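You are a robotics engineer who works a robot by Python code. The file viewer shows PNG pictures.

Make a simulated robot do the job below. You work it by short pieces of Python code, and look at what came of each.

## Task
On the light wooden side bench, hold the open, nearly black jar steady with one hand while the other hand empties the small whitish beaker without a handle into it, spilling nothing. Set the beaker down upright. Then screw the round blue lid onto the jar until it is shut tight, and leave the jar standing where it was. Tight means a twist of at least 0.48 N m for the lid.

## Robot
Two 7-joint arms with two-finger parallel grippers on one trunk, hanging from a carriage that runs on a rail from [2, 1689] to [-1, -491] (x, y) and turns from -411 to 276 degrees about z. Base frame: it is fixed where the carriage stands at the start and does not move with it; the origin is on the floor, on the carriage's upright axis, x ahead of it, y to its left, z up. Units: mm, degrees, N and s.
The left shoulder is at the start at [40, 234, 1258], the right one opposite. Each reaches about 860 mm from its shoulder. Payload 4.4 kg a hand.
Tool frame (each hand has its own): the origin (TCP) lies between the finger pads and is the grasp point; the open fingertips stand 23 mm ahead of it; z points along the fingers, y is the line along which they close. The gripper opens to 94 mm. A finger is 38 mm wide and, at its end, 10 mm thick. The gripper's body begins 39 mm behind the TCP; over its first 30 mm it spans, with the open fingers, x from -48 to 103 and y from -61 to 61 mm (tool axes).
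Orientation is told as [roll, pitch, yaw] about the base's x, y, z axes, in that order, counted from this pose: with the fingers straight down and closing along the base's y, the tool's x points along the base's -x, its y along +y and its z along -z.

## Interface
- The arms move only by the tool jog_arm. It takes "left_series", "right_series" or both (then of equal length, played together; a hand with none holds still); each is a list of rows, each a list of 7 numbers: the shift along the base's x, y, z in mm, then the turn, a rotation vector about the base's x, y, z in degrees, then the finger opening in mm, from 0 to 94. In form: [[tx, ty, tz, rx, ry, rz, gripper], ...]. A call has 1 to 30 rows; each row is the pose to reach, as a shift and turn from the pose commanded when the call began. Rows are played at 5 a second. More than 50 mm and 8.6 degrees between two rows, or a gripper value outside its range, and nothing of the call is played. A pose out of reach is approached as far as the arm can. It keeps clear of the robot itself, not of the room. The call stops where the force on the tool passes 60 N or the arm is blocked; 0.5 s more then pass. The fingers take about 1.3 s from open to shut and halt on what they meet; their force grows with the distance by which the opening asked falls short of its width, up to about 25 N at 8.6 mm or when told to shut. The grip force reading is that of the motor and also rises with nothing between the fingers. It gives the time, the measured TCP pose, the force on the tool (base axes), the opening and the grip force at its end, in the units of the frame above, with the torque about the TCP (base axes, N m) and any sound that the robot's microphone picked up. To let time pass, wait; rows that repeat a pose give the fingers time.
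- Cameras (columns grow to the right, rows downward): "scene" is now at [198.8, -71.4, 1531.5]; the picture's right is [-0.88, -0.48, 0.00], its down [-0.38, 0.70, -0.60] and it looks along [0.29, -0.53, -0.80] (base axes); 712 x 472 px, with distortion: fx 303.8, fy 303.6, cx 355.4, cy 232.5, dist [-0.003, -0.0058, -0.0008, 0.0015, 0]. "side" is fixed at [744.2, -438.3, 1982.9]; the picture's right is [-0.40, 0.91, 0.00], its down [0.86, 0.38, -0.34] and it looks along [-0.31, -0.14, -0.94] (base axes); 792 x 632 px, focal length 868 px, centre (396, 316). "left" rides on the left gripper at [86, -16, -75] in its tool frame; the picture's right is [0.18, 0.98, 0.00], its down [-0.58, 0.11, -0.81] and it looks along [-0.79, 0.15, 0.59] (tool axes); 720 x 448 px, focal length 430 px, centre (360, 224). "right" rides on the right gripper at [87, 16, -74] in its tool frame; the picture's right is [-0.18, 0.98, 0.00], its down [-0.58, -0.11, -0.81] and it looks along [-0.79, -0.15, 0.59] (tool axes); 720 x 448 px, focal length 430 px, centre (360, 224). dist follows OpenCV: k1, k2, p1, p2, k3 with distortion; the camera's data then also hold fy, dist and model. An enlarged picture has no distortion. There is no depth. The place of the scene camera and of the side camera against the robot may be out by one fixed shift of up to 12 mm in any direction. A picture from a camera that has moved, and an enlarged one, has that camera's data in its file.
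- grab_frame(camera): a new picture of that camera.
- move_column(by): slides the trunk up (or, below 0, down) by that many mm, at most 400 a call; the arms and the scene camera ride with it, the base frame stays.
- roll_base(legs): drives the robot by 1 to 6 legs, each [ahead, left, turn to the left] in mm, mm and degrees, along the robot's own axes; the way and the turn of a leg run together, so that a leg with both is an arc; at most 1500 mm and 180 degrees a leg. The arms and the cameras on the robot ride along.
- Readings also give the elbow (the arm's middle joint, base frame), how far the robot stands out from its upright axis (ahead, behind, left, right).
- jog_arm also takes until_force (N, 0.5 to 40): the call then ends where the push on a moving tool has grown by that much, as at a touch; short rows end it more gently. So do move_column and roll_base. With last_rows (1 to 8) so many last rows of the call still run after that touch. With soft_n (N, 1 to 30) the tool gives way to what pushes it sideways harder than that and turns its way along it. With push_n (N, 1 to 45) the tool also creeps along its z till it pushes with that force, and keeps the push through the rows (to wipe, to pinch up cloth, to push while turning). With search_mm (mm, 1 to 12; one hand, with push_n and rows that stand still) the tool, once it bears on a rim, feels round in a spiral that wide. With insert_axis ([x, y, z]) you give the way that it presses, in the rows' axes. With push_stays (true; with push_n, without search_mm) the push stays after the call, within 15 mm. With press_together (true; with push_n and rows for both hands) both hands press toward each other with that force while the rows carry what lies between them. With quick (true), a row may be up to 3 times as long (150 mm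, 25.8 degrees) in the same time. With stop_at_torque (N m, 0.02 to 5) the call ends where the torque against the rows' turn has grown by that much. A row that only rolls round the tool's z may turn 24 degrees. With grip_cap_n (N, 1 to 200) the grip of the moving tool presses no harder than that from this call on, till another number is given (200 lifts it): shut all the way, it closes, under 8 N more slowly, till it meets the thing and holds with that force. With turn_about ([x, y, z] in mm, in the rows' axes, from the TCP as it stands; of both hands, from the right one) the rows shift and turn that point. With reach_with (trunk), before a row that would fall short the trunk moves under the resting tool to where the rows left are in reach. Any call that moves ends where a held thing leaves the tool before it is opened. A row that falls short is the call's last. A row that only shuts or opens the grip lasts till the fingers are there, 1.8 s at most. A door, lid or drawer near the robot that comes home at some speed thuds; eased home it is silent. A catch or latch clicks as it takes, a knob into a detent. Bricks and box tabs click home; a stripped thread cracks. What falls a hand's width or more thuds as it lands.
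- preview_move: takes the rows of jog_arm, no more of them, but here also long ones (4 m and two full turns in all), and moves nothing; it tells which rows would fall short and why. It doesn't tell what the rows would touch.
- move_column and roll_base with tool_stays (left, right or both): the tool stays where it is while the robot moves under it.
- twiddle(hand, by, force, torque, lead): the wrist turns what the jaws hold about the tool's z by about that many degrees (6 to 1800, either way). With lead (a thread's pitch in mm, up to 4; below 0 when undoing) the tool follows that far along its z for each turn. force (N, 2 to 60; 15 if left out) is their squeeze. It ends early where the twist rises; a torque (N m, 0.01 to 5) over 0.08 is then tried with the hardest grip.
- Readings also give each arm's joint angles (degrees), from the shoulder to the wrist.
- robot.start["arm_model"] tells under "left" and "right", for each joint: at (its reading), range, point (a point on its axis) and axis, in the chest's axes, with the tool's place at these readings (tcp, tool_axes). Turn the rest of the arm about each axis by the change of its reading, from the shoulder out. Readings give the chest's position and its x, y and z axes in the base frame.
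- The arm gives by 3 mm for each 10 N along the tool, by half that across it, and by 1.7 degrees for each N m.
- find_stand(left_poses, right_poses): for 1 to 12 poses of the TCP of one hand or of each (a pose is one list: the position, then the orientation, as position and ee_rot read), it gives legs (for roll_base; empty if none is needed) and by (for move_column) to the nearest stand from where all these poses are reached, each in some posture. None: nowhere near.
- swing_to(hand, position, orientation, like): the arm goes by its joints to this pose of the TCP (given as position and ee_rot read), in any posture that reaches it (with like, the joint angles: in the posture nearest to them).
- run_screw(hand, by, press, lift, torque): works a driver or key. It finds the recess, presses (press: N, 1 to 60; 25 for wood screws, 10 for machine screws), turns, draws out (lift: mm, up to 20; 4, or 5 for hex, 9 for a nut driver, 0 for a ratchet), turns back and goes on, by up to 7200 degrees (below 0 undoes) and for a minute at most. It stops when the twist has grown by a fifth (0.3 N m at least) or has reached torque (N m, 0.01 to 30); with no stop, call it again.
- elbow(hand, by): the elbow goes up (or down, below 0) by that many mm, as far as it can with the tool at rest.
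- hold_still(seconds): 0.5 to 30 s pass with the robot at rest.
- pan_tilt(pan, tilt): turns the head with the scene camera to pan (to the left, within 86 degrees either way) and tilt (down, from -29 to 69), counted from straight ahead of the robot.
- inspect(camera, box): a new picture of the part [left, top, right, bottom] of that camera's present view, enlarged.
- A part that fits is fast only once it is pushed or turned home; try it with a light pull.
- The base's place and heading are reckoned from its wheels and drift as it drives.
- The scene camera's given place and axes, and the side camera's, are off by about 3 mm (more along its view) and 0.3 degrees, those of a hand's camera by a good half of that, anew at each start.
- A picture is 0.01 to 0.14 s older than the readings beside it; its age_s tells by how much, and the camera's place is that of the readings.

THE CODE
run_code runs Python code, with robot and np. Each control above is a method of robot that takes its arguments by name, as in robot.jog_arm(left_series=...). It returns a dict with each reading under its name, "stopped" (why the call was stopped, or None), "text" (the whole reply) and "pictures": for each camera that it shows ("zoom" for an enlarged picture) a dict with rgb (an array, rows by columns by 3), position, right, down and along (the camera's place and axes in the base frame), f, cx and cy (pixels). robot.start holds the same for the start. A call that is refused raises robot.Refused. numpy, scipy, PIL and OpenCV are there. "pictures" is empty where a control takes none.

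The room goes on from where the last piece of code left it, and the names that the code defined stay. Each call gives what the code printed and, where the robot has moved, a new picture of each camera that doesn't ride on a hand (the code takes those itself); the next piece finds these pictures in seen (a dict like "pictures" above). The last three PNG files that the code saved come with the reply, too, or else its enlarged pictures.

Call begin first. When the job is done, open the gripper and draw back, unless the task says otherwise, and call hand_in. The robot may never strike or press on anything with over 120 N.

Request:
begin()

```text
The code runs in /workdir/runs/start0.
clock: 0.0
left_position: [536.8, -64.6, 1364.3]
left_ee_rot: [0.0, -0.1, 0.2]
left_ft_force: [-0.2, -0.2, -0.1]
left_moment: [0.03, -0.01, 0.02]
left_width: 93.9
left_gripper_force: 0.0
left_joint angles: [108.2, -2.2, -70.3, 59.4, 97.0, -115.2, 66.4]
left_elbow: [394.3, 190.4, 1384.0]
right_position: [431.7, -446.3, 1318.9]
right_ee_rot: [0.1, 0.0, 0.0]
right_ft_force: [0.8, -0.7, -0.1]
right_moment: [0.0, -0.02, 0.01]
right_width: 94.1
right_gripper_force: 0.0
right_joint angles: [120.6, 70.9, -91.3, 100.2, -74.3, 115.2, -147.2]
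right_elbow: [171.7, -577.7, 1337.4]
trunk travel left (down, up): [-475.0, 295.0]
robot x, y, heading: [2.5, -1.1, -0.2]
stands out: [588.0, 94.0, 296.0, 647.0]
chest position: [-0.9, 0.9, 1256.8]
chest axes: [[1.0, 0.0, 0.0], [0.0, 1.0, 0.0], [0.0, 0.0, 1.0]]
head pan, tilt: [-61.5, 53.1]
at 0 s; pictures: scene, side
```

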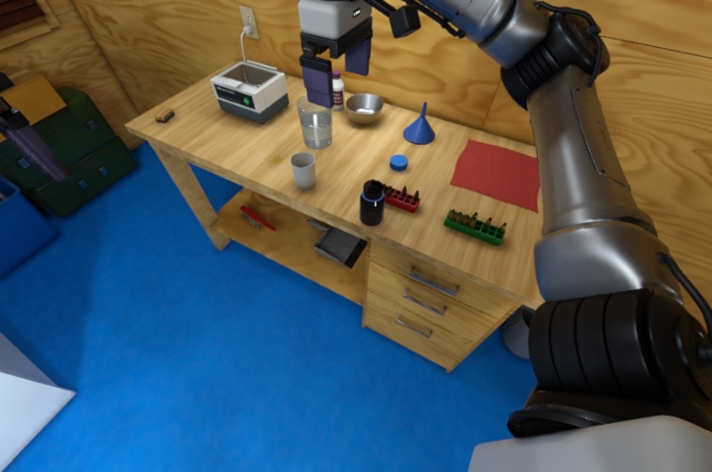

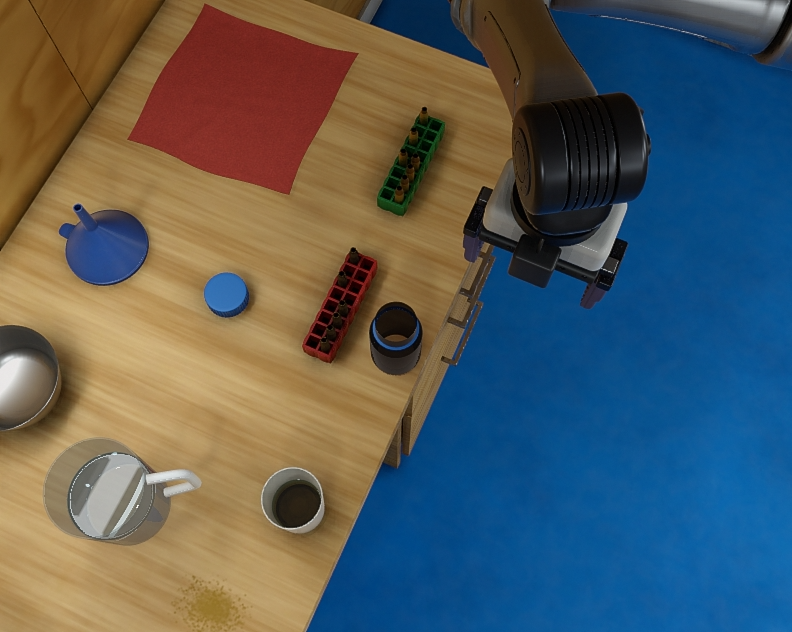

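```python
import numpy as np, cv2, json
from PIL import Image
s=robot.start
for k,v in s.items():
    if k=='pictures':
        for c,p in v.items():
            print(c,{kk:(vv if kk!='rgb' else vv.shape) for kk,vv in p.items()})
    else: print(k,v)
def save(p,name,scale=1):
    im=Image.fromarray(np.asarray(p['rgb']).astype(np.uint8))
    if scale!=1: im=im.resize((int(im.width*scale),int(im.height*scale)),Image.LANCZOS)
    im.save(name)
z1=robot.inspect(camera='side',box=[180,220,460,420])
z2=robot.inspect(camera='side',box=[220,430,380,560])
z3=robot.inspect(camera='scene',box=[280,130,440,240])
print(z1['text'])
```

```text
stopped None
text clock: 0.0
left_position: [536.8, -64.6, 1364.3]
left_ee_rot: [0.0, -0.1, 0.2]
left_ft_force: [-0.2, -0.2, -0.1]
left_moment: [0.03, -0.01, 0.02]
left_width: 93.9
left_gripper_force: 0.0
left_joint angles: [108.2, -2.2, -70.3, 59.4, 97.0, -115.2, 66.4]
left_elbow: [394.3, 190.4, 1384.0]
right_position: [431.7, -446.3, 1318.9]
right_ee_rot: [0.1, 0.0, 0.0]
right_ft_force: [0.8, -0.7, -0.1]
right_moment: [0.0, -0.02, 0.01]
right_width: 94.1
right_gripper_force: 0.0
right_joint angles: [120.6, 70.9, -91.3, 100.2, -74.3, 115.2, -147.2]
right_elbow: [171.7, -577.7, 1337.4]
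trunk travel left (down, up): [-475.0, 295.0]
robot x, y, heading: [2.5, -1.1, -0.2]
stands out: [588.0, 94.0, 296.0, 647.0]
chest position: [-0.9, 0.9, 1256.8]
chest axes: [[1.0, 0.0, 0.0], [0.0, 1.0, 0.0], [0.0, 0.0, 1.0]]
head pan, tilt: [-61.5, 53.1]
clock 0.0
left_position [536.8, -64.6, 1364.3]
left_ee_rot [0.0, -0.1, 0.2]
left_ft_force [-0.2, -0.2, -0.1]
left_moment [0.03, -0.01, 0.02]
left_width 93.9
left_gripper_force 0.0
left_joint angles [108.2, -2.2, -70.3, 59.4, 97.0, -115.2, 66.4]
left_elbow [394.3, 190.4, 1384.0]
right_position [431.7, -446.3, 1318.9]
right_ee_rot [0.1, 0.0, 0.0]
right_ft_force [0.8, -0.7, -0.1]
right_moment [0.0, -0.02, 0.01]
right_width 94.1
right_gripper_force 0.0
right_joint angles [120.6, 70.9, -91.3, 100.2, -74.3, 115.2, -147.2]
right_elbow [171.7, -577.7, 1337.4]
trunk travel left (down, up) [-475.0, 295.0]
robot x, y, heading [2.5, -1.1, -0.2]
stands out [588.0, 94.0, 296.0, 647.0]
chest position [-0.9, 0.9, 1256.8]
chest axes [[1.0, 0.0, 0.0], [0.0, 1.0, 0.0], [0.0, 0.0, 1.0]]
head pan, tilt [-61.5, 53.1]
scene {'position': array([ 198.8,  -71.4, 1531.5]), 'right': array([-0.8785, -0.4778,  0.    ]), 'down': array([-0.382 ,  0.7023, -0.6008]), 'along': array([ 0.287 , -0.5278, -0.7994]), 'f': 303.8, 'cx': 355.4, 'cy': 232.5, 'fy': 303.6, 'dist': array([-0.003 , -0.0058, -0.0008,  0.0015,  0.    ]), 'model': 'radial', 'age_s': 0.043, 'rgb': (472, 712, 3)}
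right {'position': array([ 344.7, -430.7, 1392. ]), 'right': array([1.843e-01, 9.829e-01, 4.000e-04]), 'down': array([ 0.5809, -0.1093,  0.8067]), 'along': array([ 0.7929, -0.1485, -0.591 ]), 'f': 429.8, 'cx': 360.0, 'cy': 224.0, 'age_s': 0.032, 'rgb': (448, 720, 3)}
left {'position': array([ 451.9,  -81.4, 1437.7]), 'right': array([-1.859e-01,  9.825e-01, -2.000e-04]), 'down': array([0.5795, 0.1098, 0.8075]), 'along': array([ 0.7935,  0.15  , -0.5898]), 'f': 429.8, 'cx': 360.0, 'cy': 224.0, 'age_s': 0.025, 'rgb': (448, 720, 3)}
side {'position': array([ 744.2, -438.3, 1982.9]), 'right': array([-0.4047,  0.9145,  0.    ]), 'down': array([ 0.8606,  0.3808, -0.3383]), 'along': array([-0.3093, -0.1369, -0.9411]), 'f': 868.2, 'cx': 396.0, 'cy': 316.0, 'age_s': 0.046, 'rgb': (632, 792, 3)}
arm_model {'left': {'at': [108.18, -2.21, -70.25, 59.39, 96.95, -115.17, 66.4], 'range': [[-66.0, 170.0], [-23.0, 147.0], [-147.0, 147.0], [2.0, 144.0], [-164.0, 164.0], [-115.0, 115.0], [-172.0, 172.0]], 'point': [[40.0, 161.4, 0.0], [40.0, 234.3, 0.0], [146.7, 230.0, 35.0], [391.2, 190.5, 126.5], [456.8, 118.1, 174.2], [537.1, -65.4, 268.4], [537.2, -65.4, 213.4]], 'axis': [[0.0, -1.0, 0.0], [-0.312, 0.0, 0.9501], [-0.9494, 0.0385, -0.3118], [0.2813, -0.3376, -0.8983], [-0.3631, 0.829, -0.4253], [-0.9158, -0.4016, -0.0011], [-0.001, -0.0004, 1.0]], 'slides': [False, False, False, False, False, False, False], 'tcp': [537.3, -65.3, 106.4], 'tool_axes': [[-1.0, -0.0014, -0.001], [-0.0014, 1.0, 0.0004], [0.001, 0.0004, -1.0]]}, 'right': {'at': [120.61, 70.95, -91.27, 100.22, -74.27, 115.16, -147.24], 'range': [[-66.0, 170.0], [-23.0, 147.0], [-147.0, 147.0], [2.0, 144.0], [-164.0, 164.0], [-115.0, 115.0], [-172.0, 172.0]], 'point': [[40.0, -161.4, 0.0], [40.0, -234.4, 0.0], [71.6, -340.5, 18.7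], [171.0, -578.1, 76.7], [263.6, -554.5, 128.7], [432.1, -446.3, 222.9], [432.1, -446.3, 167.9]], 'axis': [[0.0, -1.0, 0.0], [0.5092, 0.0, -0.8606], [0.2809, -0.9452, 0.1662], [-0.4911, 0.0072, 0.8711], [0.7616, 0.4889, 0.4253], [-0.5401, 0.8416, -0.0003], [0.0003, -0.0001, -1.0]], 'slides': [False, False, False, False, False, False, False], 'tcp': [432.2, -446.3, 60.9], 'tool_axes': [[-1.0, 0.0012, -0.0003], [0.0012, 1.0, -0.0001], [0.0003, -0.0001, -1.0]]}}
2.83 times; it has an f, cx and cy of its own
at 0 s; pictures: 002_zoom.png, 003_zoom.png, 004_zoom.png
```

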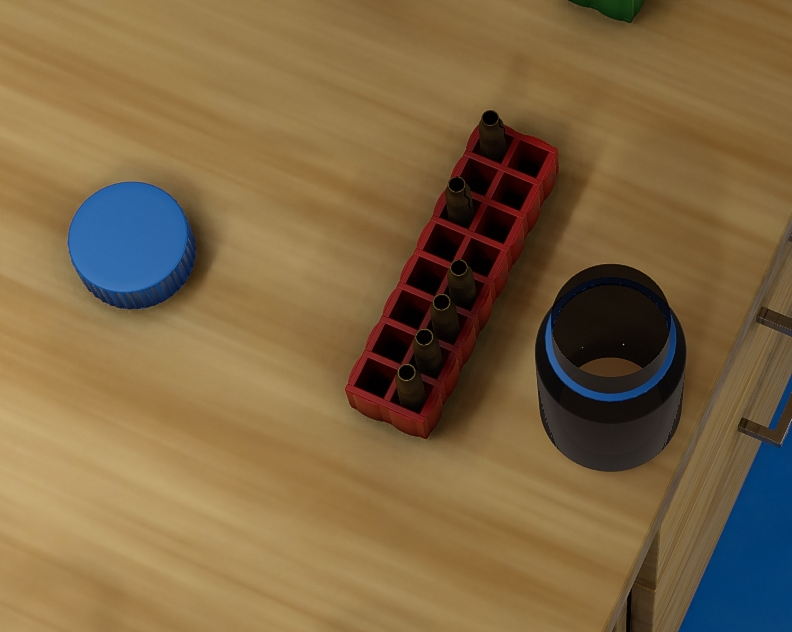

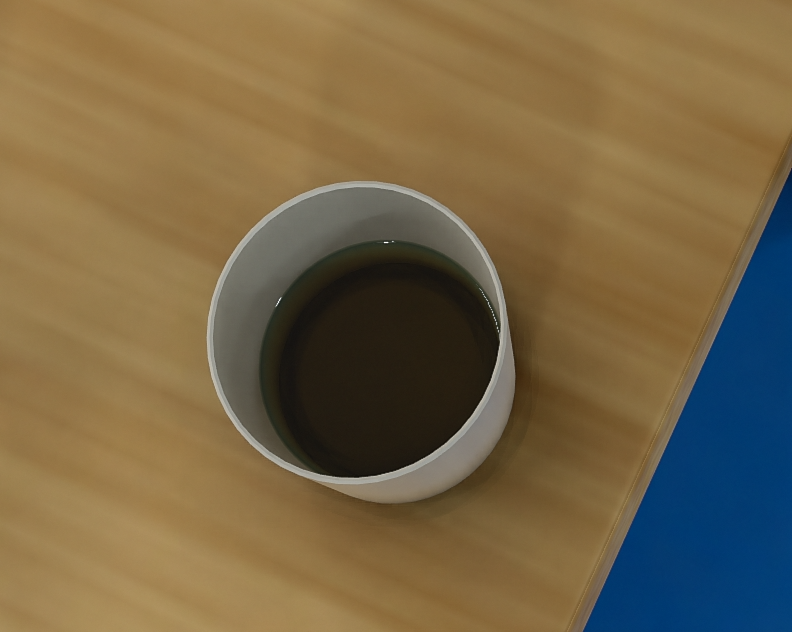

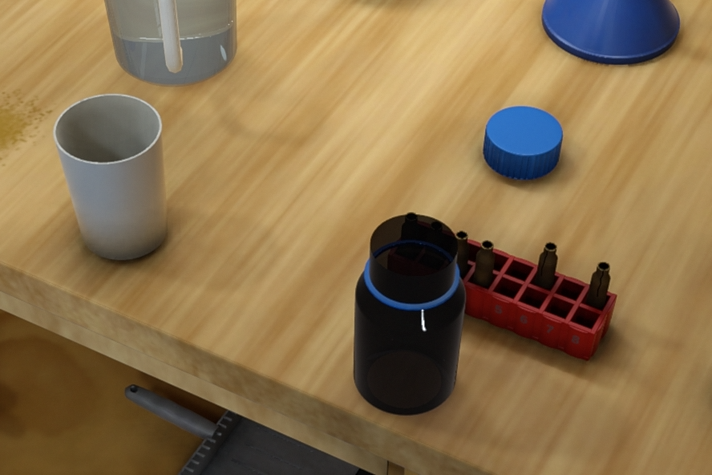

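```python
def ray(p,u,v):
    fy=p.get('fy',p['f'])
    x=(u-p['cx'])/p['f']; y=(v-p['cy'])/fy
    if 'dist' in p and p['dist'] is not None and np.any(np.array(p['dist'])!=0):
        K=np.array([[p['f'],0,p['cx']],[0,fy,p['cy']],[0,0,1.]])
        q=cv2.undistortPoints(np.array([[[u,v]]],float),K,np.array(p['dist']))[0,0]; x,y=q
    d=np.array(p['along'])+x*np.array(p['right'])+y*np.array(p['down'])
    return np.array(p['position'],float), d/np.linalg.norm(d)
def proj(p,X):
    X=np.atleast_2d(X)-np.array(p['position'])
    z=X@np.array(p['along']); x=X@np.array(p['right'])/z; y=X@np.array(p['down'])/z
    if 'dist' in p and p['dist'] is not None:
        k1,k2,p1,p2,k3=p['dist']; r2=x*x+y*y; f=1+k1*r2+k2*r2*r2+k3*r2**3
        x,y=x*f+2*p1*x*y+p2*(r2+2*x*x), y*f+p1*(r2+2*y*y)+2*p2*x*y
    return np.stack([p['cx']+p['f']*x,p['cy']+p.get('fy',p['f'])*y],1)
def tri(*rays):
    A=np.zeros((3,3));b=np.zeros(3)
    for o,d in rays:
        M=np.eye(3)-np.outer(d,d);A+=M;b+=M@o
    X=np.linalg.solve(A,b)
    return X.round(1),[round(float(np.linalg.norm(np.cross(X-o,d))),1) for o,d in rays]
def onz(p,u,v,z):
    o,d=ray(p,u,v); return o+d*(z-o[2])/d[2]
Z1=z1['pictures']['zoom'];Z2=z2['pictures']['zoom'];Z3=z3['pictures']['zoom']
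print({k:v for k,v in Z1.items() if k!='rgb'}, Z1['rgb'].shape)
print('lid top',tri(ray(Z1,130,237),ray(Z3,523.5,130)))
print('jar top',tri(ray(Z1,611,321),ray(Z3,414,245)))
print('beaker top',tri(ray(Z2,358,332),ray(Z3,108,129)))
print('case',tri(ray(Z1,490,117),ray(Z3,604,266)))
print('case',tri(ray(Z1,457,184),ray(Z3,551,246)))
print('rack corner',tri(ray(Z1,558,149),ray(Z3,594,335)))
S=s['pictures']['side'];C=s['pictures']['scene']
print('cloth corner',tri(ray(S,291,193),ray(C,451,184)))
print('cloth corner',tri(ray(S,128,139),ray(C,469,140)))
print('funnel tip',tri(ray(S,78,208),ray(C,425,102)))
```

```text
{'position': array([ 744.2, -438.3, 1982.9]), 'right': array([-0.4047,  0.9145,  0.    ]), 'down': array([ 0.8606,  0.3808, -0.3383]), 'along': array([-0.3093, -0.1369, -0.9411]), 'f': 2455.8, 'cx': 611.0, 'cy': 304.7, 'age_s': 0.046} (632, 792, 3)
lid top (array([ 446.4, -821.7,  887.4]), [0.7, 0.7])
jar top (array([ 423.6, -580.2,  986.7]), [0.0, 0.0])
beaker top (array([ 663.1, -606.5,  958.9]), [0.1, 0.1])
case (array([ 333.2, -682.5,  922.3]), [0.6, 0.6])
case (array([ 370.4, -682.3,  922.8]), [0.4, 0.4])
rack corner (array([ 322.8, -652.7,  890.2]), [0.6, 0.6])
cloth corner (array([ 266.9, -814.6,  869. ]), [0.6, 0.6])
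cloth corner (array([  280.5, -1079.1,   856.9]), [0.9, 0.9])
funnel tip (array([  448.7, -1011.2,   990. ]), [0.7, 0.7])
at 0 s; pictures: none, as the robot has not moved
```

```python
ims=[]
for pan,tilt in [(-86,60),(-20,55),(45,50),(-55,25)]:
    r=robot.pan_tilt(pan=pan,tilt=tilt)
    g=robot.grab_frame(camera='scene')
    ims.append(g['pictures']['scene'])
look0=ims
a=np.vstack([np.hstack([ims[0]['rgb'],ims[1]['rgb']]),np.hstack([ims[2]['rgb'],ims[3]['rgb']])])
Image.fromarray(a.astype(np.uint8)).save('look.png')
robot.pan_tilt(pan=-55,tilt=53)
for uv in [(308,630),(412,395),(492,245),(490,68),(370,22)]:
    print(uv,onz(S,*uv,862).round(0))
```

```text
(308, 630) [ 789. -535.  862.]
(412, 395) [ 469. -537.  862.]
(492, 245) [ 223. -520.  862.]
(490, 68) [ -51. -633.  862.]
(370, 22) [ -54. -836.  862.]
at 8 s; pictures: scene, side, look.png
```

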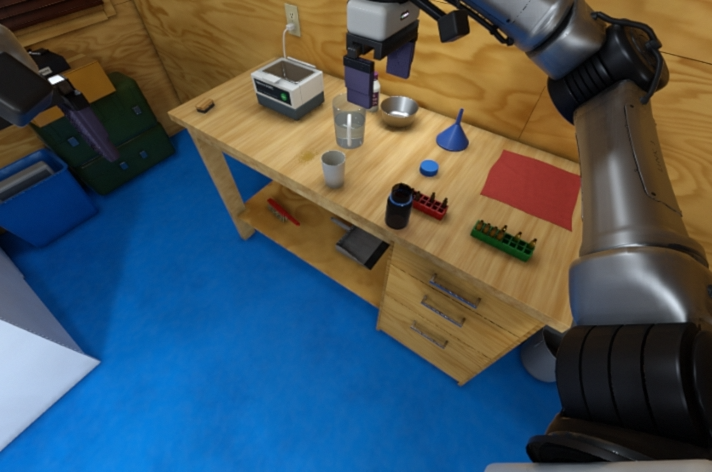

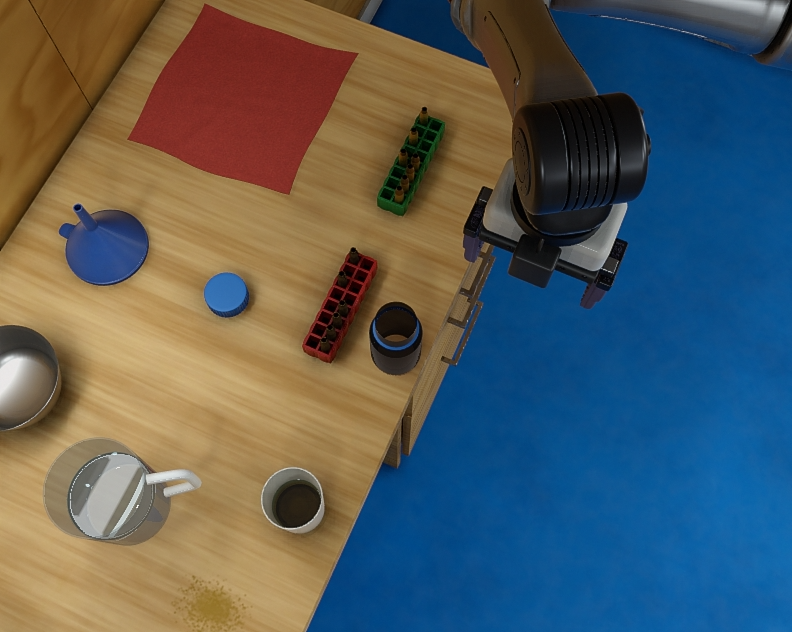

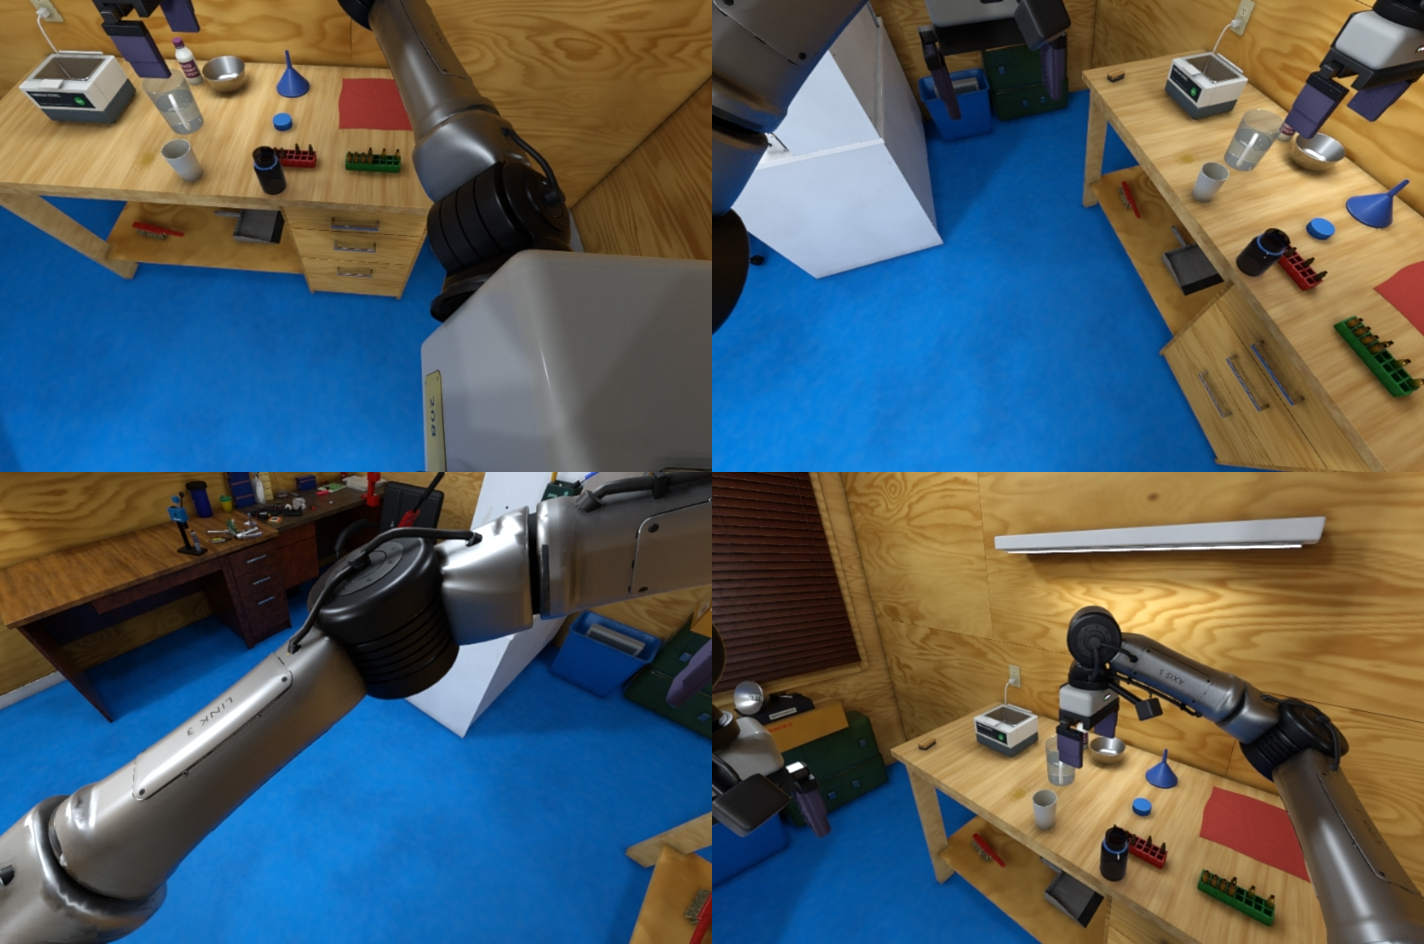

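```python
from scipy.spatial.transform import Rotation as Rot
from scipy.optimize import least_squares
AM=s['arm_model']
R0=np.diag([-1.,1,-1])
def rpy2R(e): return Rot.from_euler('xyz',e,degrees=True).as_matrix()@R0
def R2rpy(R): return Rot.from_matrix(R@R0.T).as_euler('xyz',degrees=True)
def rod(a,t):
    K=np.array([[0,-a[2],a[1]],[a[2],0,-a[0]],[-a[1],a[0],0]]); return np.eye(3)+np.sin(t)*K+(1-np.cos(t))*K@K
def Rz(d): return rod(np.array([0,0,1.]),np.radians(d))
MD={}
for h in AM:
    m=AM[h]; ax=np.array(m['axis']); ax/=np.linalg.norm(ax,axis=1)[:,None]
    U,_,Vt=np.linalg.svd(np.array(m['tool_axes']).T)
    MD[h]=dict(at=np.array(m['at']),rng=np.array(m['range']),pt=np.array(m['point']),ax=ax,tcp=np.array(m['tcp']),R=U@Vt)
def fk(h,q,chest=np.zeros(3),head=0):
    m=MD[h]; R=Rz(head); t=np.array(chest,float); pts=[];axs=[]
    for i in range(7):
        pts.append(R@m['pt'][i]+t); axs.append(R@m['ax'][i])
        Ri=rod(m['ax'][i],np.radians(q[i]-m['at'][i]))
        t=t+R@(m['pt'][i]-Ri@m['pt'][i]); R=R@Ri
    return R@m['tcp']+t,R@m['R'],np.array(pts),np.array(axs)
def ik(h,p,R,q0,chest,head,it=80,margin=3,center=0.0):
    q=np.array(q0,float); lo=MD[h]['rng'][:,0]+margin; hi=MD[h]['rng'][:,1]-margin
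    for k in range(it):
        P,Rr,pts,axs=fk(h,q,chest,head)
        e=np.r_[(p-P)/300,Rot.from_matrix(R@Rr.T).as_rotvec()]
        if np.linalg.norm(e)<1e-3 and (center==0 or k>15): break
        J=np.vstack([np.cross(axs,P-pts).T/300,axs.T])
        free=np.ones(7,bool)
        for _ in range(3):
            Jf=J*free
            Ji=Jf.T@np.linalg.inv(Jf@Jf.T+1e-3*np.eye(6))
            dq=Ji@e
            if center and k<it-10:
                g=-center*((q-(lo+hi)/2)/((hi-lo)/2))**3*free
                dq=dq+(g-Ji@(Jf@g))
            n=np.abs(dq).max()
            if n>0.4: dq*=0.4/n
            qn=q+np.degrees(dq); bad=((qn<lo)&(dq<0))|((qn>hi)&(dq>0))
            if not (bad&free).any(): break
            free&=~bad
        q=np.clip(qn,lo,hi)
    P,Rr,pts,axs=fk(h,q,chest,head)
    return q,np.linalg.norm(p-P),np.degrees(np.linalg.norm(Rot.from_matrix(R@Rr.T).as_rotvec())),pts
print(fk('right',s['right_joint angles'],s['chest position'])[0])
# circle fits
def fitcirc(obs,x0,fixz=None):
    def res(x):
        out=[]
        z=x[2] if fixz is None else fixz
        for p,uvs in obs:
            for u,v in uvs:
                X=onz(p,u,v,z); out.append(np.hypot(X[0]-x[0],X[1]-x[1])-x[3])
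        if fixz is not None: out.append(x[2]-fixz)
        return out
    r=least_squares(res,x0); return r.x.round(1),np.round(np.abs(r.fun).max(),1)
print('jar rim',fitcirc([(Z1,[(611,264),(552,322),(670,322),(611,378)]),(Z3,[(414,214),(370,245),(458,247),(413,277)])],[424,-580,987,25]))
print('beaker rim',fitcirc([(Z2,[(360,181),(207,335),(509,330),(357,484)]),(Z3,[(112,94),(54,132),(162,125),(104,164)])],[663,-606,959,35]))
print('lid top',fitcirc([(Z1,[(132,181),(68,240),(190,235),(128,292)]),(Z3,[(523,106),(485,130),(563,130),(523,155)])],[446,-822,887,30]))
print('beaker bottom',[onz(Z2,395,503,z).round(0) for z in (860,865,870)],[onz(Z3,122,261,z).round(0) for z in (860,865,870)])
print('jar bottom',[onz(Z1,611,471,z).round(0) for z in (860,865,870)],[onz(Z3,404,415,z).round(0) for z in (860,865,870)])
print('liquid',[fitcirc([(Z2,[(385,241),(260,365),(300,278),(460,265),(290,448),(497,325)])],[663,-606,z,30],fixz=z) for z in (890,900,910,920)])
print('island',onz(look0[1],942-712,244,0).round(),onz(look0[1],817-712,277,0).round())
print('wall corner',onz(look0[0],575,250,0).round(),onz(look0[0],565,210,0).round())
for uv in [(445,128),(425,115),(403,214),(378,205)]: print('green',onz(S,*uv,888).round())
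for uv in [(90,490),(200,485),(78,208)]: print('jug',onz(S,*uv,1000).round())
print('jug top',tri(ray(S,97,490),ray(C,313,106)))
```

```text
[ 431.46776423 -445.30594535 1317.58607421]
jar rim (array([ 423.5, -580.2,  986.8,   25.8]), np.float64(0.5))
beaker rim (array([ 662.9, -606.5,  959.6,   35.9]), np.float64(0.3))
lid top (array([ 446. , -822.6,  886.5,   28.8]), np.float64(1.3))
beaker bottom [array([ 691., -595.,  860.]), array([ 691., -594.,  865.]), array([ 691., -593.,  870.])] [array([ 652., -584.,  860.]), array([ 649., -580.,  865.]), array([ 646., -576.,  870.])]
jar bottom [array([ 452., -568.,  860.]), array([ 453., -567.,  865.]), array([ 454., -567.,  870.])] [array([ 412., -555.,  860.]), array([ 410., -552.,  865.]), array([ 409., -548.,  870.])]
liquid [(array([ 662.1, -608.9,  890. ,   30.9]), np.float64(0.4)), (array([ 662.8, -607.3,  900. ,   30.6]), np.float64(0.4)), (array([ 663.6, -605.8,  910. ,   30.4]), np.float64(0.4)), (array([ 664.3, -604.2,  920. ,   30.1]), np.float64(0.4))]
island [1417.  341.    0.] [1434. 1031.    0.]
wall corner [-1007.  -922.     0.] [-1024. -1194.     0.]
green [  90. -650.  888.]
green [  82. -685.  888.]
green [ 242. -650.  888.]
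green [ 243. -688.  888.]
jug [ 750. -811. 1000.]
jug [ 695. -701. 1000.]
jug [  451. -1006.  1000.]
jug top (array([ 748.1, -802.2, 1000.7]), [2.1, 2.1])
at 8 s; pictures: none, as the robot has not moved
```

```python
robot.pan_tilt(pan=-35,tilt=30)
g=robot.grab_frame(camera='scene')['pictures']['scene']
for h in ('left','right'):
    print(proj(g,np.array(s[h+'_position'])))
uv=proj(g,np.array(s['right_position'])+[-20,0,70])[0]
zr=robot.inspect(camera='scene',box=[int(uv[0]-110),int(uv[1]-85),int(uv[0]+110),int(uv[1]+75)])['pictures']['zoom']
robot.pan_tilt(pan=0,tilt=25)
g=robot.grab_frame(camera='scene')['pictures']['scene']
uv=proj(g,np.array(s['left_position'])+[-20,0,70])[0]
zl=robot.inspect(camera='scene',box=[int(uv[0]-180),int(uv[1]-120),int(uv[0]+180),int(uv[1]+120)])['pictures']['zoom']
zs=robot.inspect(camera='side',box=[430,80,690,320])['pictures']['zoom']
```

```text
[[198.20628031 284.27299598]]
[[496.40733638 250.23405096]]
at 11 s; pictures: scene, side, 017_zoom.png, 020_zoom.png, 021_zoom.png
```

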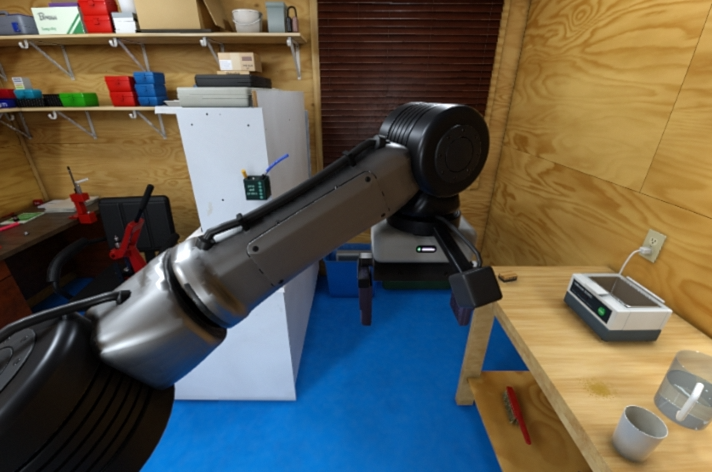

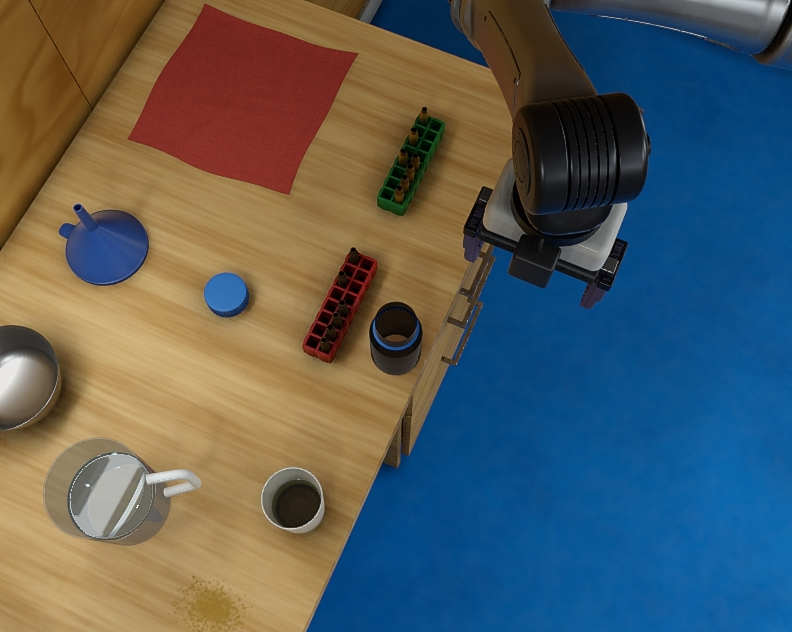

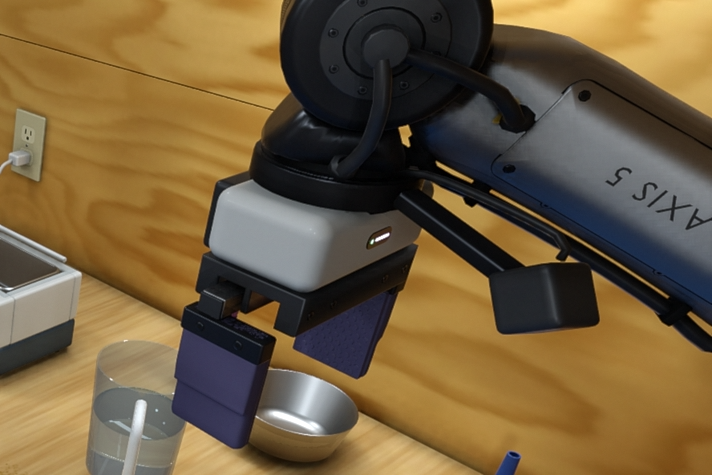

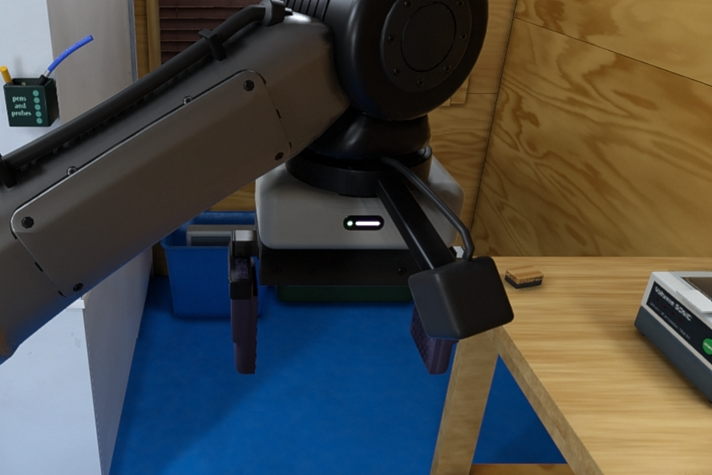

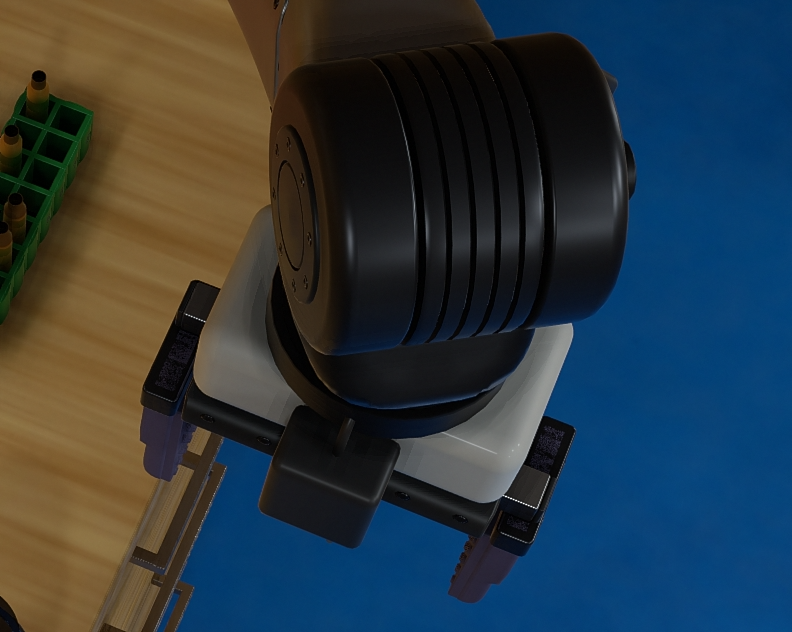

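```python
import time
def sideR(az,pitch,camup=True):
    z=np.array([np.cos(np.radians(az))*np.cos(np.radians(pitch)),np.sin(np.radians(az))*np.cos(np.radians(pitch)),-np.sin(np.radians(pitch))])
    y=np.array([np.sin(np.radians(az)),-np.cos(np.radians(az)),0])*(1 if camup else -1)
    return np.stack([np.cross(y,z),y,z],1)
print(sideR(0,0))
JAR=np.array([423.5,-580.2,987]);BK=np.array([663,-606.5,959.6]);LID=np.array([446,-822,886.5]);TZ=863
rng=np.random.default_rng(0)
def marg(h,q):
    r=MD[h]['rng']; return np.min(np.minimum(q-r[:,0],r[:,1]-q))
def multi(h,p,R,chest,head,n=8):
    out=[]
    r=MD[h]['rng']
    for i in range(n):
        q0=r[:,0]+(r[:,1]-r[:,0])*rng.uniform(.15,.85,7)
        q,e,a,pts=ik(h,p,R,q0,chest,head,it=45,center=0.25)
        if e<2 and a<1: out.append((marg(h,q),q,pts))
    out.sort(key=lambda x:-x[0]); return out
t0=time.time()
for by,hd in [(-250,-45),(-350,-45),(-250,-65),(-350,-65)]:
  for cz in (1200,):
    ch=np.array([0,by,cz])
    for az in (-30,-55):
        o=multi('right',np.array([JAR[0],JAR[1],917]),sideR(az,3),ch,hd)
        print(by,hd,cz,az,[(round(m),q.round().astype(int).tolist(),pts[3].round().astype(int).tolist()) for m,q,pts in o[:2]])
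print(time.time()-t0)
```

```text
[[ 0.  0.  1.]
 [ 0. -1.  0.]
 [ 1.  0. -0.]]
-250 -45 1200 -30 [(37, [43, 14, -80, 99, -41, -65, -94], [3, -667, 932]), (36, [40, 13, -76, 99, -42, -62, -98], [-5, -654, 918])]
-250 -45 1200 -55 [(24, [43, 3, -80, 89, -45, -91, -94], [52, -619, 927]), (9, [13, -14, -42, 89, 105, 57, 66], [11, -440, 855])]
-350 -45 1200 -30 [(27, [39, 4, -85, 99, -45, -74, -98], [34, -710, 910]), (25, [27, 2, -71, 99, -52, -63, -108], [2, -656, 869])]
-350 -45 1200 -55 [(13, [24, -10, -69, 87, -66, -84, -105], [42, -591, 873]), (8, [13, -15, -57, 87, -78, -71, -109], [20, -524, 859])]
-250 -65 1200 -30 [(18, [49, -5, -91, 84, -38, -55, -90], [-22, -613, 957]), (17, [35, -6, -75, 84, 136, 44, 75], [-38, -554, 904])]
-250 -65 1200 -55 [(8, [45, -15, -89, 74, -42, -79, -90], [24, -559, 949]), (8, [44, -15, -89, 74, -43, -79, -91], [23, -558, 948])]
-350 -65 1200 -30 [(12, [39, -11, -91, 87, -44, -61, -98], [-7, -649, 919]), (10, [22, -13, -74, 87, -53, -47, -113], [-32, -568, 872])]
-350 -65 1200 -55 []
2.4112377166748047
at 11 s; pictures: none, as the robot has not moved
```

```python
def ikel(h,p,R,q0,chest,head,ez=None,w=0.02):
    r=MD[h]['rng']; mid=r.mean(1); half=(r[:,1]-r[:,0])/2
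    def res(q):
        P,Rr,pts,axs=fk(h,q,chest,head)
        m=np.minimum(q-r[:,0],r[:,1]-q)
        return np.r_[(p-P),np.degrees(Rot.from_matrix(R@Rr.T).as_rotvec())*3,w*np.maximum(0,45-m),0 if ez is None else 0.02*max(0,ez-pts[3][2])]
    o=least_squares(res,np.clip(q0,r[:,0]+1,r[:,1]-1),bounds=(r[:,0],r[:,1]),max_nfev=40)
    P,Rr,pts,axs=fk(h,o.x,chest,head)
    return o.x,np.linalg.norm(o.fun[:6]),pts
def fmt(h,q,e,pts): return f"m{marg(h,q):.0f} e{e:.1f} q{q.round().astype(int).tolist()} el{pts[3].round().astype(int).tolist()}"
t0=time.time()
for by,hd,cz in [(-350,-45,1200),(-350,-45,1257),(-400,-40,1230),(-300,-55,1200),(-200,-40,1257)]:
    ch=np.array([0,by,cz]); print('stand',by,hd,cz)
    for az in (-15,-35):
        print(' R',az,fmt('right',*ikel('right',np.array([JAR[0],JAR[1],920]),sideR(az,3),[50,20,-85,99,-41,-65,-94],ch,hd,ez=1030)))
    for nm,p,R in [('lid',np.array([446,-822,890.]),rpy2R([0,0,-60])),('onjar',np.array([424,-580,993.]),rpy2R([0,0,-60])),('bk-70',np.array([663,-606,915.]),sideR(-70,10)),('bk-100',np.array([663,-606,915.]),sideR(-100,10))]:
        o=multi('left',p,R,ch,hd,n=8)
        print(' L',nm,[fmt('left',q,0,pts) for m,q,pts in o[:2]])
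print(time.time()-t0)
```

```text
stand -350 -45 1200
 R -15 m30 e0.0 q[64, 7, -110, 103, -32, -74, -76] el[86, -792, 1027]
 R -35 m19 e0.0 q[64, -1, -111, 97, -25, -96, -75] el[122, -751, 1024]
 L lid ['m20 e0.0 q[73, -3, -79, 42, 70, -85, 29] el[412, -499, 1094]', 'm20 e0.0 q[82, -3, -106, 42, -84, 74, -149] el[418, -508, 1140]']
 L onjar ['m30 e0.0 q[89, 38, -96, 114, 86, -84, 61] el[562, -286, 1192]', 'm30 e0.0 q[97, 37, -106, 114, 90, -77, 61] el[560, -292, 1230]']
 L bk-70 ['m55 e0.0 q[40, 50, -57, 89, -20, -7, -98] el[512, -151, 1009]', 'm55 e0.0 q[43, 51, -62, 89, -35, -8, -81] el[519, -151, 1021]']
 L bk-100 ['m68 e0.0 q[42, 45, -49, 71, -37, 38, -90] el[513, -181, 1003]', 'm66 e0.0 q[53, 49, -71, 71, -12, 34, -106] el[536, -181, 1048]']
stand -350 -45 1257
 R -15 m31 e0.0 q[54, 8, -106, 95, -42, -67, -76] el[58, -769, 1028]
 R -35 m23 e0.0 q[53, 0, -107, 89, -35, -89, -76] el[93, -729, 1024]
 L lid ['m16 e0.0 q[73, -7, -96, 32, -95, 74, -155] el[389, -514, 1147]', 'm16 e0.0 q[68, -7, -78, 32, 66, -79, 24] el[383, -509, 1126]']
 L onjar ['m32 e0.0 q[81, 38, -96, 112, -101, 82, -120] el[559, -286, 1204]', 'm31 e0.0 q[79, 38, -93, 112, 78, -84, 60] el[558, -284, 1195]']
 L bk-70 ['m63 e0.0 q[31, 43, -48, 81, -54, -1, -74] el[482, -165, 1020]', 'm63 e0.0 q[34, 44, -52, 81, -78, -3, -47] el[490, -164, 1030]']
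 L bk-100 ['m50 e0.0 q[30, 27, -15, 62, -71, 56, -85] el[446, -235, 979]', 'm50 e0.0 q[30, 27, -14, 62, 109, -56, 95] el[446, -235, 979]']
stand -400 -40 1230
 R -15 m28 e0.0 q[59, 5, -111, 101, -36, -81, -76] el[117, -812, 1025]
 R -35 m13 e0.0 q[58, -3, -111, 94, -28, -102, -75] el[149, -766, 1023]
 L lid ['m22 e0.0 q[75, -1, -96, 51, 82, -76, 34] el[436, -505, 1133]', 'm22 e0.0 q[76, -1, -97, 51, -97, 76, -146] el[436, -506, 1134]']
 L onjar ['m27 e0.0 q[81, 39, -92, 117, 80, -87, 59] el[552, -280, 1179]', 'm25 e0.0 q[77, 39, -87, 117, -102, 90, -122] el[549, -278, 1160]']
 L bk-70 ['m58 e0.0 q[28, 41, -40, 86, -98, 8, -33] el[454, -171, 983]', 'm58 e0.0 q[36, 47, -54, 86, -31, -1, -93] el[480, -165, 1017]']
 L bk-100 ['m62 e0.0 q[38, 39, -42, 67, -45, 46, -91] el[479, -207, 1004]', 'm57 e0.0 q[57, 47, -81, 67, -2, 39, -115] el[523, -204, 1081]']
stand -300 -55 1200
 R -15 m27 e0.0 q[64, 4, -108, 95, -34, -60, -74] el[27, -737, 1028]
 R -35 m19 e0.0 q[64, -4, -109, 91, -26, -83, -75] el[65, -703, 1025]
 L lid ['m27 e0.0 q[76, 4, -86, 39, 78, -81, 31] el[418, -501, 1109]', 'm23 e0.0 q[76, 4, -87, 39, -101, 81, -149] el[419, -501, 1111]']
 L onjar ['m30 e0.0 q[88, 45, -95, 114, 86, -84, 64] el[578, -294, 1188]', 'm28 e0.0 q[85, 45, -91, 114, 85, -87, 64] el[578, -292, 1175]']
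 L bk-70 ['m53 e0.0 q[32, 55, -49, 91, -27, -12, -90] el[537, -145, 1014]', 'm53 e0.0 q[35, 57, -55, 91, -36, -13, -79] el[544, -146, 1026]']
 L bk-100 ['m70 e0.0 q[39, 54, -52, 74, -23, 31, -98] el[547, -167, 1027]', 'm70 e0.0 q[32, 50, -37, 74, -41, 35, -87] el[529, -170, 996]']
stand -200 -40 1257
 R -15 m50 e0.0 q[49, 27, -90, 94, -48, -48, -73] el[-8, -683, 1030]
 R -35 m42 e0.0 q[52, 20, -95, 92, -39, -73, -76] el[33, -662, 1029]
 L lid []
 L onjar ['m32 e0.0 q[85, 9, -99, 75, -93, 79, -134] el[484, -265, 1218]', 'm28 e0.0 q[77, 9, -87, 75, 78, -87, 45] el[481, -259, 1176]']
 L bk-70 ['m41 e0.0 q[62, 18, -91, 46, -100, -15, -3] el[484, -190, 1086]', 'm41 e0.0 q[59, 18, -81, 46, -113, -11, 2] el[477, -185, 1071]']
 L bk-100 []
2.507169485092163
at 11 s; pictures: none, as the robot has not moved
```

```python
def pourpose(azp,th,lip,azh=None,beta=10,up=45,fwd=5,rr=36):
    # hand azimuth azh; beaker rim centre = TCP + fwd*dir + up*Z ; pour toward azp
    if azh is None: azh=azp
    Rg=sideR(azh,beta); dh=np.array([np.cos(np.radians(azh)),np.sin(np.radians(azh)),0]); dp=np.array([np.cos(np.radians(azp)),np.sin(np.radians(azp)),0])
    lipv=fwd*dh+np.array([0,0,up])+rr*dp
    T=rod(np.cross([0,0,1.],dp),np.radians(th))
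    return lip-T@lipv,T@Rg
ch=np.array([0,-320,1230]);hd=-50
for azp,azh in [(-100,-100),(-130,-130),(-160,-160),(-180,-180),(-170,-125),(-170,-80)]:
    print(azp,azh)
    q=[42,45,-55,71,-30,35,-95]
    for th in (0,30,60,75,90,110):
        p,R=pourpose(azp,th,JAR+[0,0,15+max(0,60-th)*1.5],azh)
        q,e,pts=ikel('left',p,R,q,ch,hd)
        print('  ',th,fmt('left',q,e,pts),pts[5].round())
```

```text
-100 -100
   0 m13 e0.0 q[58, 71, -84, 131, -29, -12, -83] el[552, -79, 1151] [ 458. -383. 1075.]
   30 m10 e0.0 q[91, 69, -111, 134, 49, -29, -145] el[569, -108, 1222] [ 455. -401. 1133.]
   60 m16 e0.0 q[94, 58, -106, 128, 75, -60, -156] el[580, -178, 1236] [ 443. -467. 1167.]
   75 m15 e0.0 q[97, 50, -106, 123, 86, -74, -157] el[579, -226, 1255] [ 435. -513. 1191.]
   90 m14 e0.0 q[102, 42, -110, 116, 97, -85, -158] el[569, -280, 1282] [ 426. -564. 1203.]
   110 m11 e0.0 q[104, 30, -115, 104, 108, -99, -161] el[542, -350, 1302] [ 414. -632. 1196.]
-130 -130
   0 m31 e0.0 q[46, 64, -62, 113, -32, 36, -84] el[548, -102, 1112] [ 552. -427. 1075.]
   30 m28 e0.0 q[62, 66, -72, 116, -71, 47, -44] el[563, -115, 1152] [ 541. -441. 1133.]
   60 m26 e0.0 q[76, 58, -84, 118, -92, 70, -22] el[577, -175, 1180] [ 497. -492. 1167.]
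   75 m27 e0.0 q[96, 50, -105, 117, -90, 75, -14] el[579, -227, 1251] [ 467. -528. 1191.]
   90 m30 e0.0 q[104, 41, -112, 114, -87, 84, -9] el[567, -281, 1289] [ 434. -567. 1203.]
   110 m22 e0.0 q[111, 27, -122, 109, -81, 93, -5] el[528, -360, 1336] [ 390. -621. 1196.]
-160 -160
   0 m44 e0.0 q[66, 53, -80, 91, -22, 71, -96] el[568, -193, 1133] [ 612. -512. 1075.]
   30 m47 e0.0 q[78, 55, -88, 97, -48, 68, -81] el[578, -195, 1180] [ 595. -518. 1133.]
   60 m39 e0.0 q[89, 51, -99, 105, -76, 70, -60] el[580, -222, 1222] [ 532. -541. 1167.]
   75 m34 e0.0 q[97, 47, -105, 110, -85, 75, -49] el[577, -249, 1254] [ 488. -557. 1191.]
   90 m31 e0.0 q[103, 41, -111, 113, -92, 83, -39] el[567, -285, 1285] [ 439. -575. 1203.]
   110 m24 e0.0 q[110, 29, -121, 114, -96, 91, -28] el[535, -348, 1332] [ 374. -598. 1196.]
-180 -180
   0 m24 e0.0 q[81, 43, -101, 77, -14, 91, -108] el[570, -274, 1177] [ 624. -580. 1075.]
   30 m35 e0.0 q[89, 44, -105, 85, -38, 80, -102] el[575, -267, 1219] [ 606. -580. 1133.]
   60 m41 e0.0 q[93, 45, -104, 98, -69, 74, -83] el[576, -263, 1237] [ 538. -580. 1167.]
   75 m39 e0.0 q[97, 44, -106, 105, -83, 76, -71] el[573, -271, 1258] [ 492. -580. 1191.]
   90 m33 e0.0 q[102, 40, -109, 111, -95, 81, -59] el[567, -289, 1281] [ 440. -580. 1203.]
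   110 m26 e0.0 q[108, 32, -117, 118, -107, 89, -44] el[546, -332, 1317] [ 371. -580. 1196.]
-170 -125
   0 m33 e0.0 q[45, 62, -59, 111, -37, 32, -78] el[547, -113, 1101] [ 553. -439. 1075.]
   30 m29 e0.0 q[71, 66, -87, 115, -68, 25, -65] el[568, -122, 1171] [ 542. -441. 1109.]
   60 m22 e0.0 q[76, 64, -92, 122, -120, 37, -34] el[573, -138, 1183] [ 493. -450. 1126.]
   75 m17 e0.0 q[66, 61, -77, 127, -133, 55, -36] el[569, -148, 1151] [ 458. -456. 1145.]
   90 m13 e0.0 q[66, 57, -76, 131, -144, 69, -37] el[569, -172, 1142] [ 420. -463. 1154.]
   110 m7 e0.0 q[85, 50, -100, 135, -157, 82, -30] el[579, -227, 1200] [ 368. -472. 1151.]
-170 -80
   0 m12 e0.0 q[39, 62, -61, 132, -9, -35, -107] el[537, -103, 1082] [ 430. -412. 1075.]
   30 m15 e0.0 q[50, 63, -79, 129, -25, -41, -118] el[550, -112, 1110] [ 434. -411. 1050.]
   60 m17 e0.0 q[67, 61, -104, 127, -39, -52, -130] el[566, -142, 1144] [ 427. -412. 1025.]
   75 m15 e0.0 q[73, 60, -109, 129, -40, -56, -143] el[571, -152, 1158] [ 420. -414. 1032.]
   90 m14 e0.0 q[78, 59, -115, 130, -42, -61, -155] el[575, -165, 1172] [ 412. -415. 1038.]
   110 m1 e0.0 q[85, 55, -123, 132, -44, -67, -171] el[579, -190, 1192] [ 398. -418. 1042.]
at 11 s; pictures: none, as the robot has not moved
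```

```python
ST=dict(s)
def upd(r):
    for k,v in r.items():
        if k not in('pictures','text'): ST[k]=v
    return r
def pose(h): return np.array(ST[h+'_position'],float),rpy2R(ST[h+'_ee_rot'])
def show(r=None,hs=('left','right')):
    if r is not None: upd(r); print('stopped:',r['stopped'])
    for h in hs:
        print(h,ST[h+'_position'],ST[h+'_ee_rot'],'F',ST[h+'_ft_force'],'M',ST[h+'_moment'],'w',ST[h+'_width'],ST[h+'_gripper_force'],'q',np.round(ST[h+'_joint angles']).astype(int).tolist(),'el',ST[h+'_elbow'])
    print('chest',ST['chest position'],ST['robot x, y, heading'],'t',ST['clock'])
    if r is not None:
        ex=[l for l in r['text'].split('\n') if not any(l.startswith(k) for k in ('clock','left_','right_','trunk','robot x','stands','chest','head pan'))]
        if ex: print(' | '.join(ex))
chN=np.array([0,-320,1257.]);hdN=-50
def tocur(p,R):
    T=Rz(-hdN); return T@(p-chN)+np.array([0,0,1257.]),T@R
pR=np.array([340,-500,1130.]);RR=sideR(-30,15)
qR,e,pts=ikel('right',pR,RR,[70,10,-108,100,-33,-80,-76],chN,hdN); print(fmt('right',qR,e,pts))
pL=np.array([670,-470,1130.]);RL=sideR(-100,15)
qL,e,pts=ikel('left',pL,RL,[50,55,-55,90,-30,35,-95],chN,hdN); print(fmt('left',qL,e,pts))
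print(tocur(pR,RR)[0],tocur(pL,RL)[0])
# joint-linear paths, for a look at where things go
for h,q1 in (('right',qR),('left',qL)):
    q0=np.array(ST[h+'_joint angles'])
    for t in np.linspace(0,1,6):
        P,R_,pts,_=fk(h,q0+(q1-q0)*t,ST['chest position'],0); print(h,P.round(),pts[3].round(),pts[5].round())
```

```text
m13 e0.0 q[42, -6, -77, 126, -26, -102, -127] el[61, -649, 986]
m47 e0.0 q[29, 73, -29, 97, -42, 39, -66] el[530, -35, 1164]
[ 356.43578705  144.75334092 1130.        ] [ 545.57436496  416.83163544 1130.        ]
right [ 431. -445. 1318.] [ 170. -577. 1334.] [ 432. -445. 1480.]
right [ 514. -213. 1249.] [ 269. -524. 1318.] [ 493. -296. 1387.]
right [ 493.   -4. 1222.] [ 345. -451. 1254.] [ 484. -156. 1276.]
right [ 452.  114. 1228.] [ 378. -362. 1159.] [ 414.  -39. 1189.]
right [ 424.  150. 1201.] [ 358. -264. 1061.] [ 310.   46. 1152.]
right [ 356.  146. 1130.] [ 290. -164.  986.] [ 209.   92. 1172.]
left [ 536.  -64. 1363.] [ 390.  191. 1383.] [ 536.  -65. 1525.]
left [ 690.   31. 1296.] [ 409.  292. 1287.] [ 613.   80. 1430.]
left [ 776.  192. 1254.] [ 376.  389. 1195.] [ 632.  228. 1319.]
left [ 754.  338. 1236.] [ 301.  475. 1135.] [ 594.  363. 1225.]
left [ 662.  399. 1208.] [ 206.  544. 1123.] [ 521.  471. 1174.]
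left [ 545.  418. 1130.] [ 122.  590. 1164.] [ 444.  538. 1172.]
at 11 s; pictures: none, as the robot has not moved
```

```python
pL=np.array([680,-520,1150.]);RL=sideR(-100,15)
qL,e,pts=ikel('left',pL,RL,[55,55,-65,85,-30,35,-95],chN,hdN); print(fmt('left',qL,e,pts))
pR=np.array([400,-560,1150.]);RR=sideR(-30,15)
qR,e,pts=ikel('right',pR,RR,[80,10,-115,105,-15,-90,-76],chN,hdN,ez=1150); print(fmt('right',qR,e,pts))
p,R=tocur(pL,RL)
show(robot.swing_to(hand='left',position=p.tolist(),orientation=R2rpy(R).tolist(),like=qL.tolist()))
p,R=tocur(pR,RR)
show(robot.swing_to(hand='right',position=p.tolist(),orientation=R2rpy(R).tolist(),like=qR.tolist()))
```

```text
m52 e0.0 q[54, 71, -54, 92, -40, 37, -65] el[553, -77, 1187]
m19 e0.0 q[80, 1, -93, 116, 4, -96, -90] el[104, -767, 1190]
stopped: None
left [590.2, 392.4, 1149.5] [-0.4, 74.7, 129.6] F [0.5, 0.9, 0.3] M [0.05, 0.02, 0.02] w 93.9 0.1 q [56, 71, -57, 92, -39, 36, -65] el [169.3, 579.7, 1192.1]
right [431.7, -446.3, 1318.9] [0.1, 0.0, 0.0] F [-0.2, 0.3, -0.3] M [0.03, -0.01, -0.01] w 94.1 0.1 q [121, 71, -91, 100, -74, 115, -147] el [174.6, -577.5, 1332.9]
chest [0.5, -1.2, 1256.7] [2.5, -1.1, -0.2] t 15.8
stopped: None
left [590.4, 392.1, 1149.5] [0.1, 74.7, 130.3] F [0.3, 0.8, -0.1] M [0.01, 0.0, 0.0] w 93.9 0.1 q [54, 71, -54, 92, -40, 37, -64] el [171.7, 579.8, 1189.0]
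right [439.6, 151.6, 1150.9] [-0.6, 75.0, -160.3] F [-1.1, -0.2, 0.2] M [0.02, 0.02, 0.03] w 94.1 0.2 q [80, 1, -93, 116, 4, -96, -90] el [410.6, -208.2, 1190.5]
chest [-0.8, 0.0, 1257.7] [2.5, -1.1, -0.2] t 21.4
at 21 s; pictures: scene, side
```

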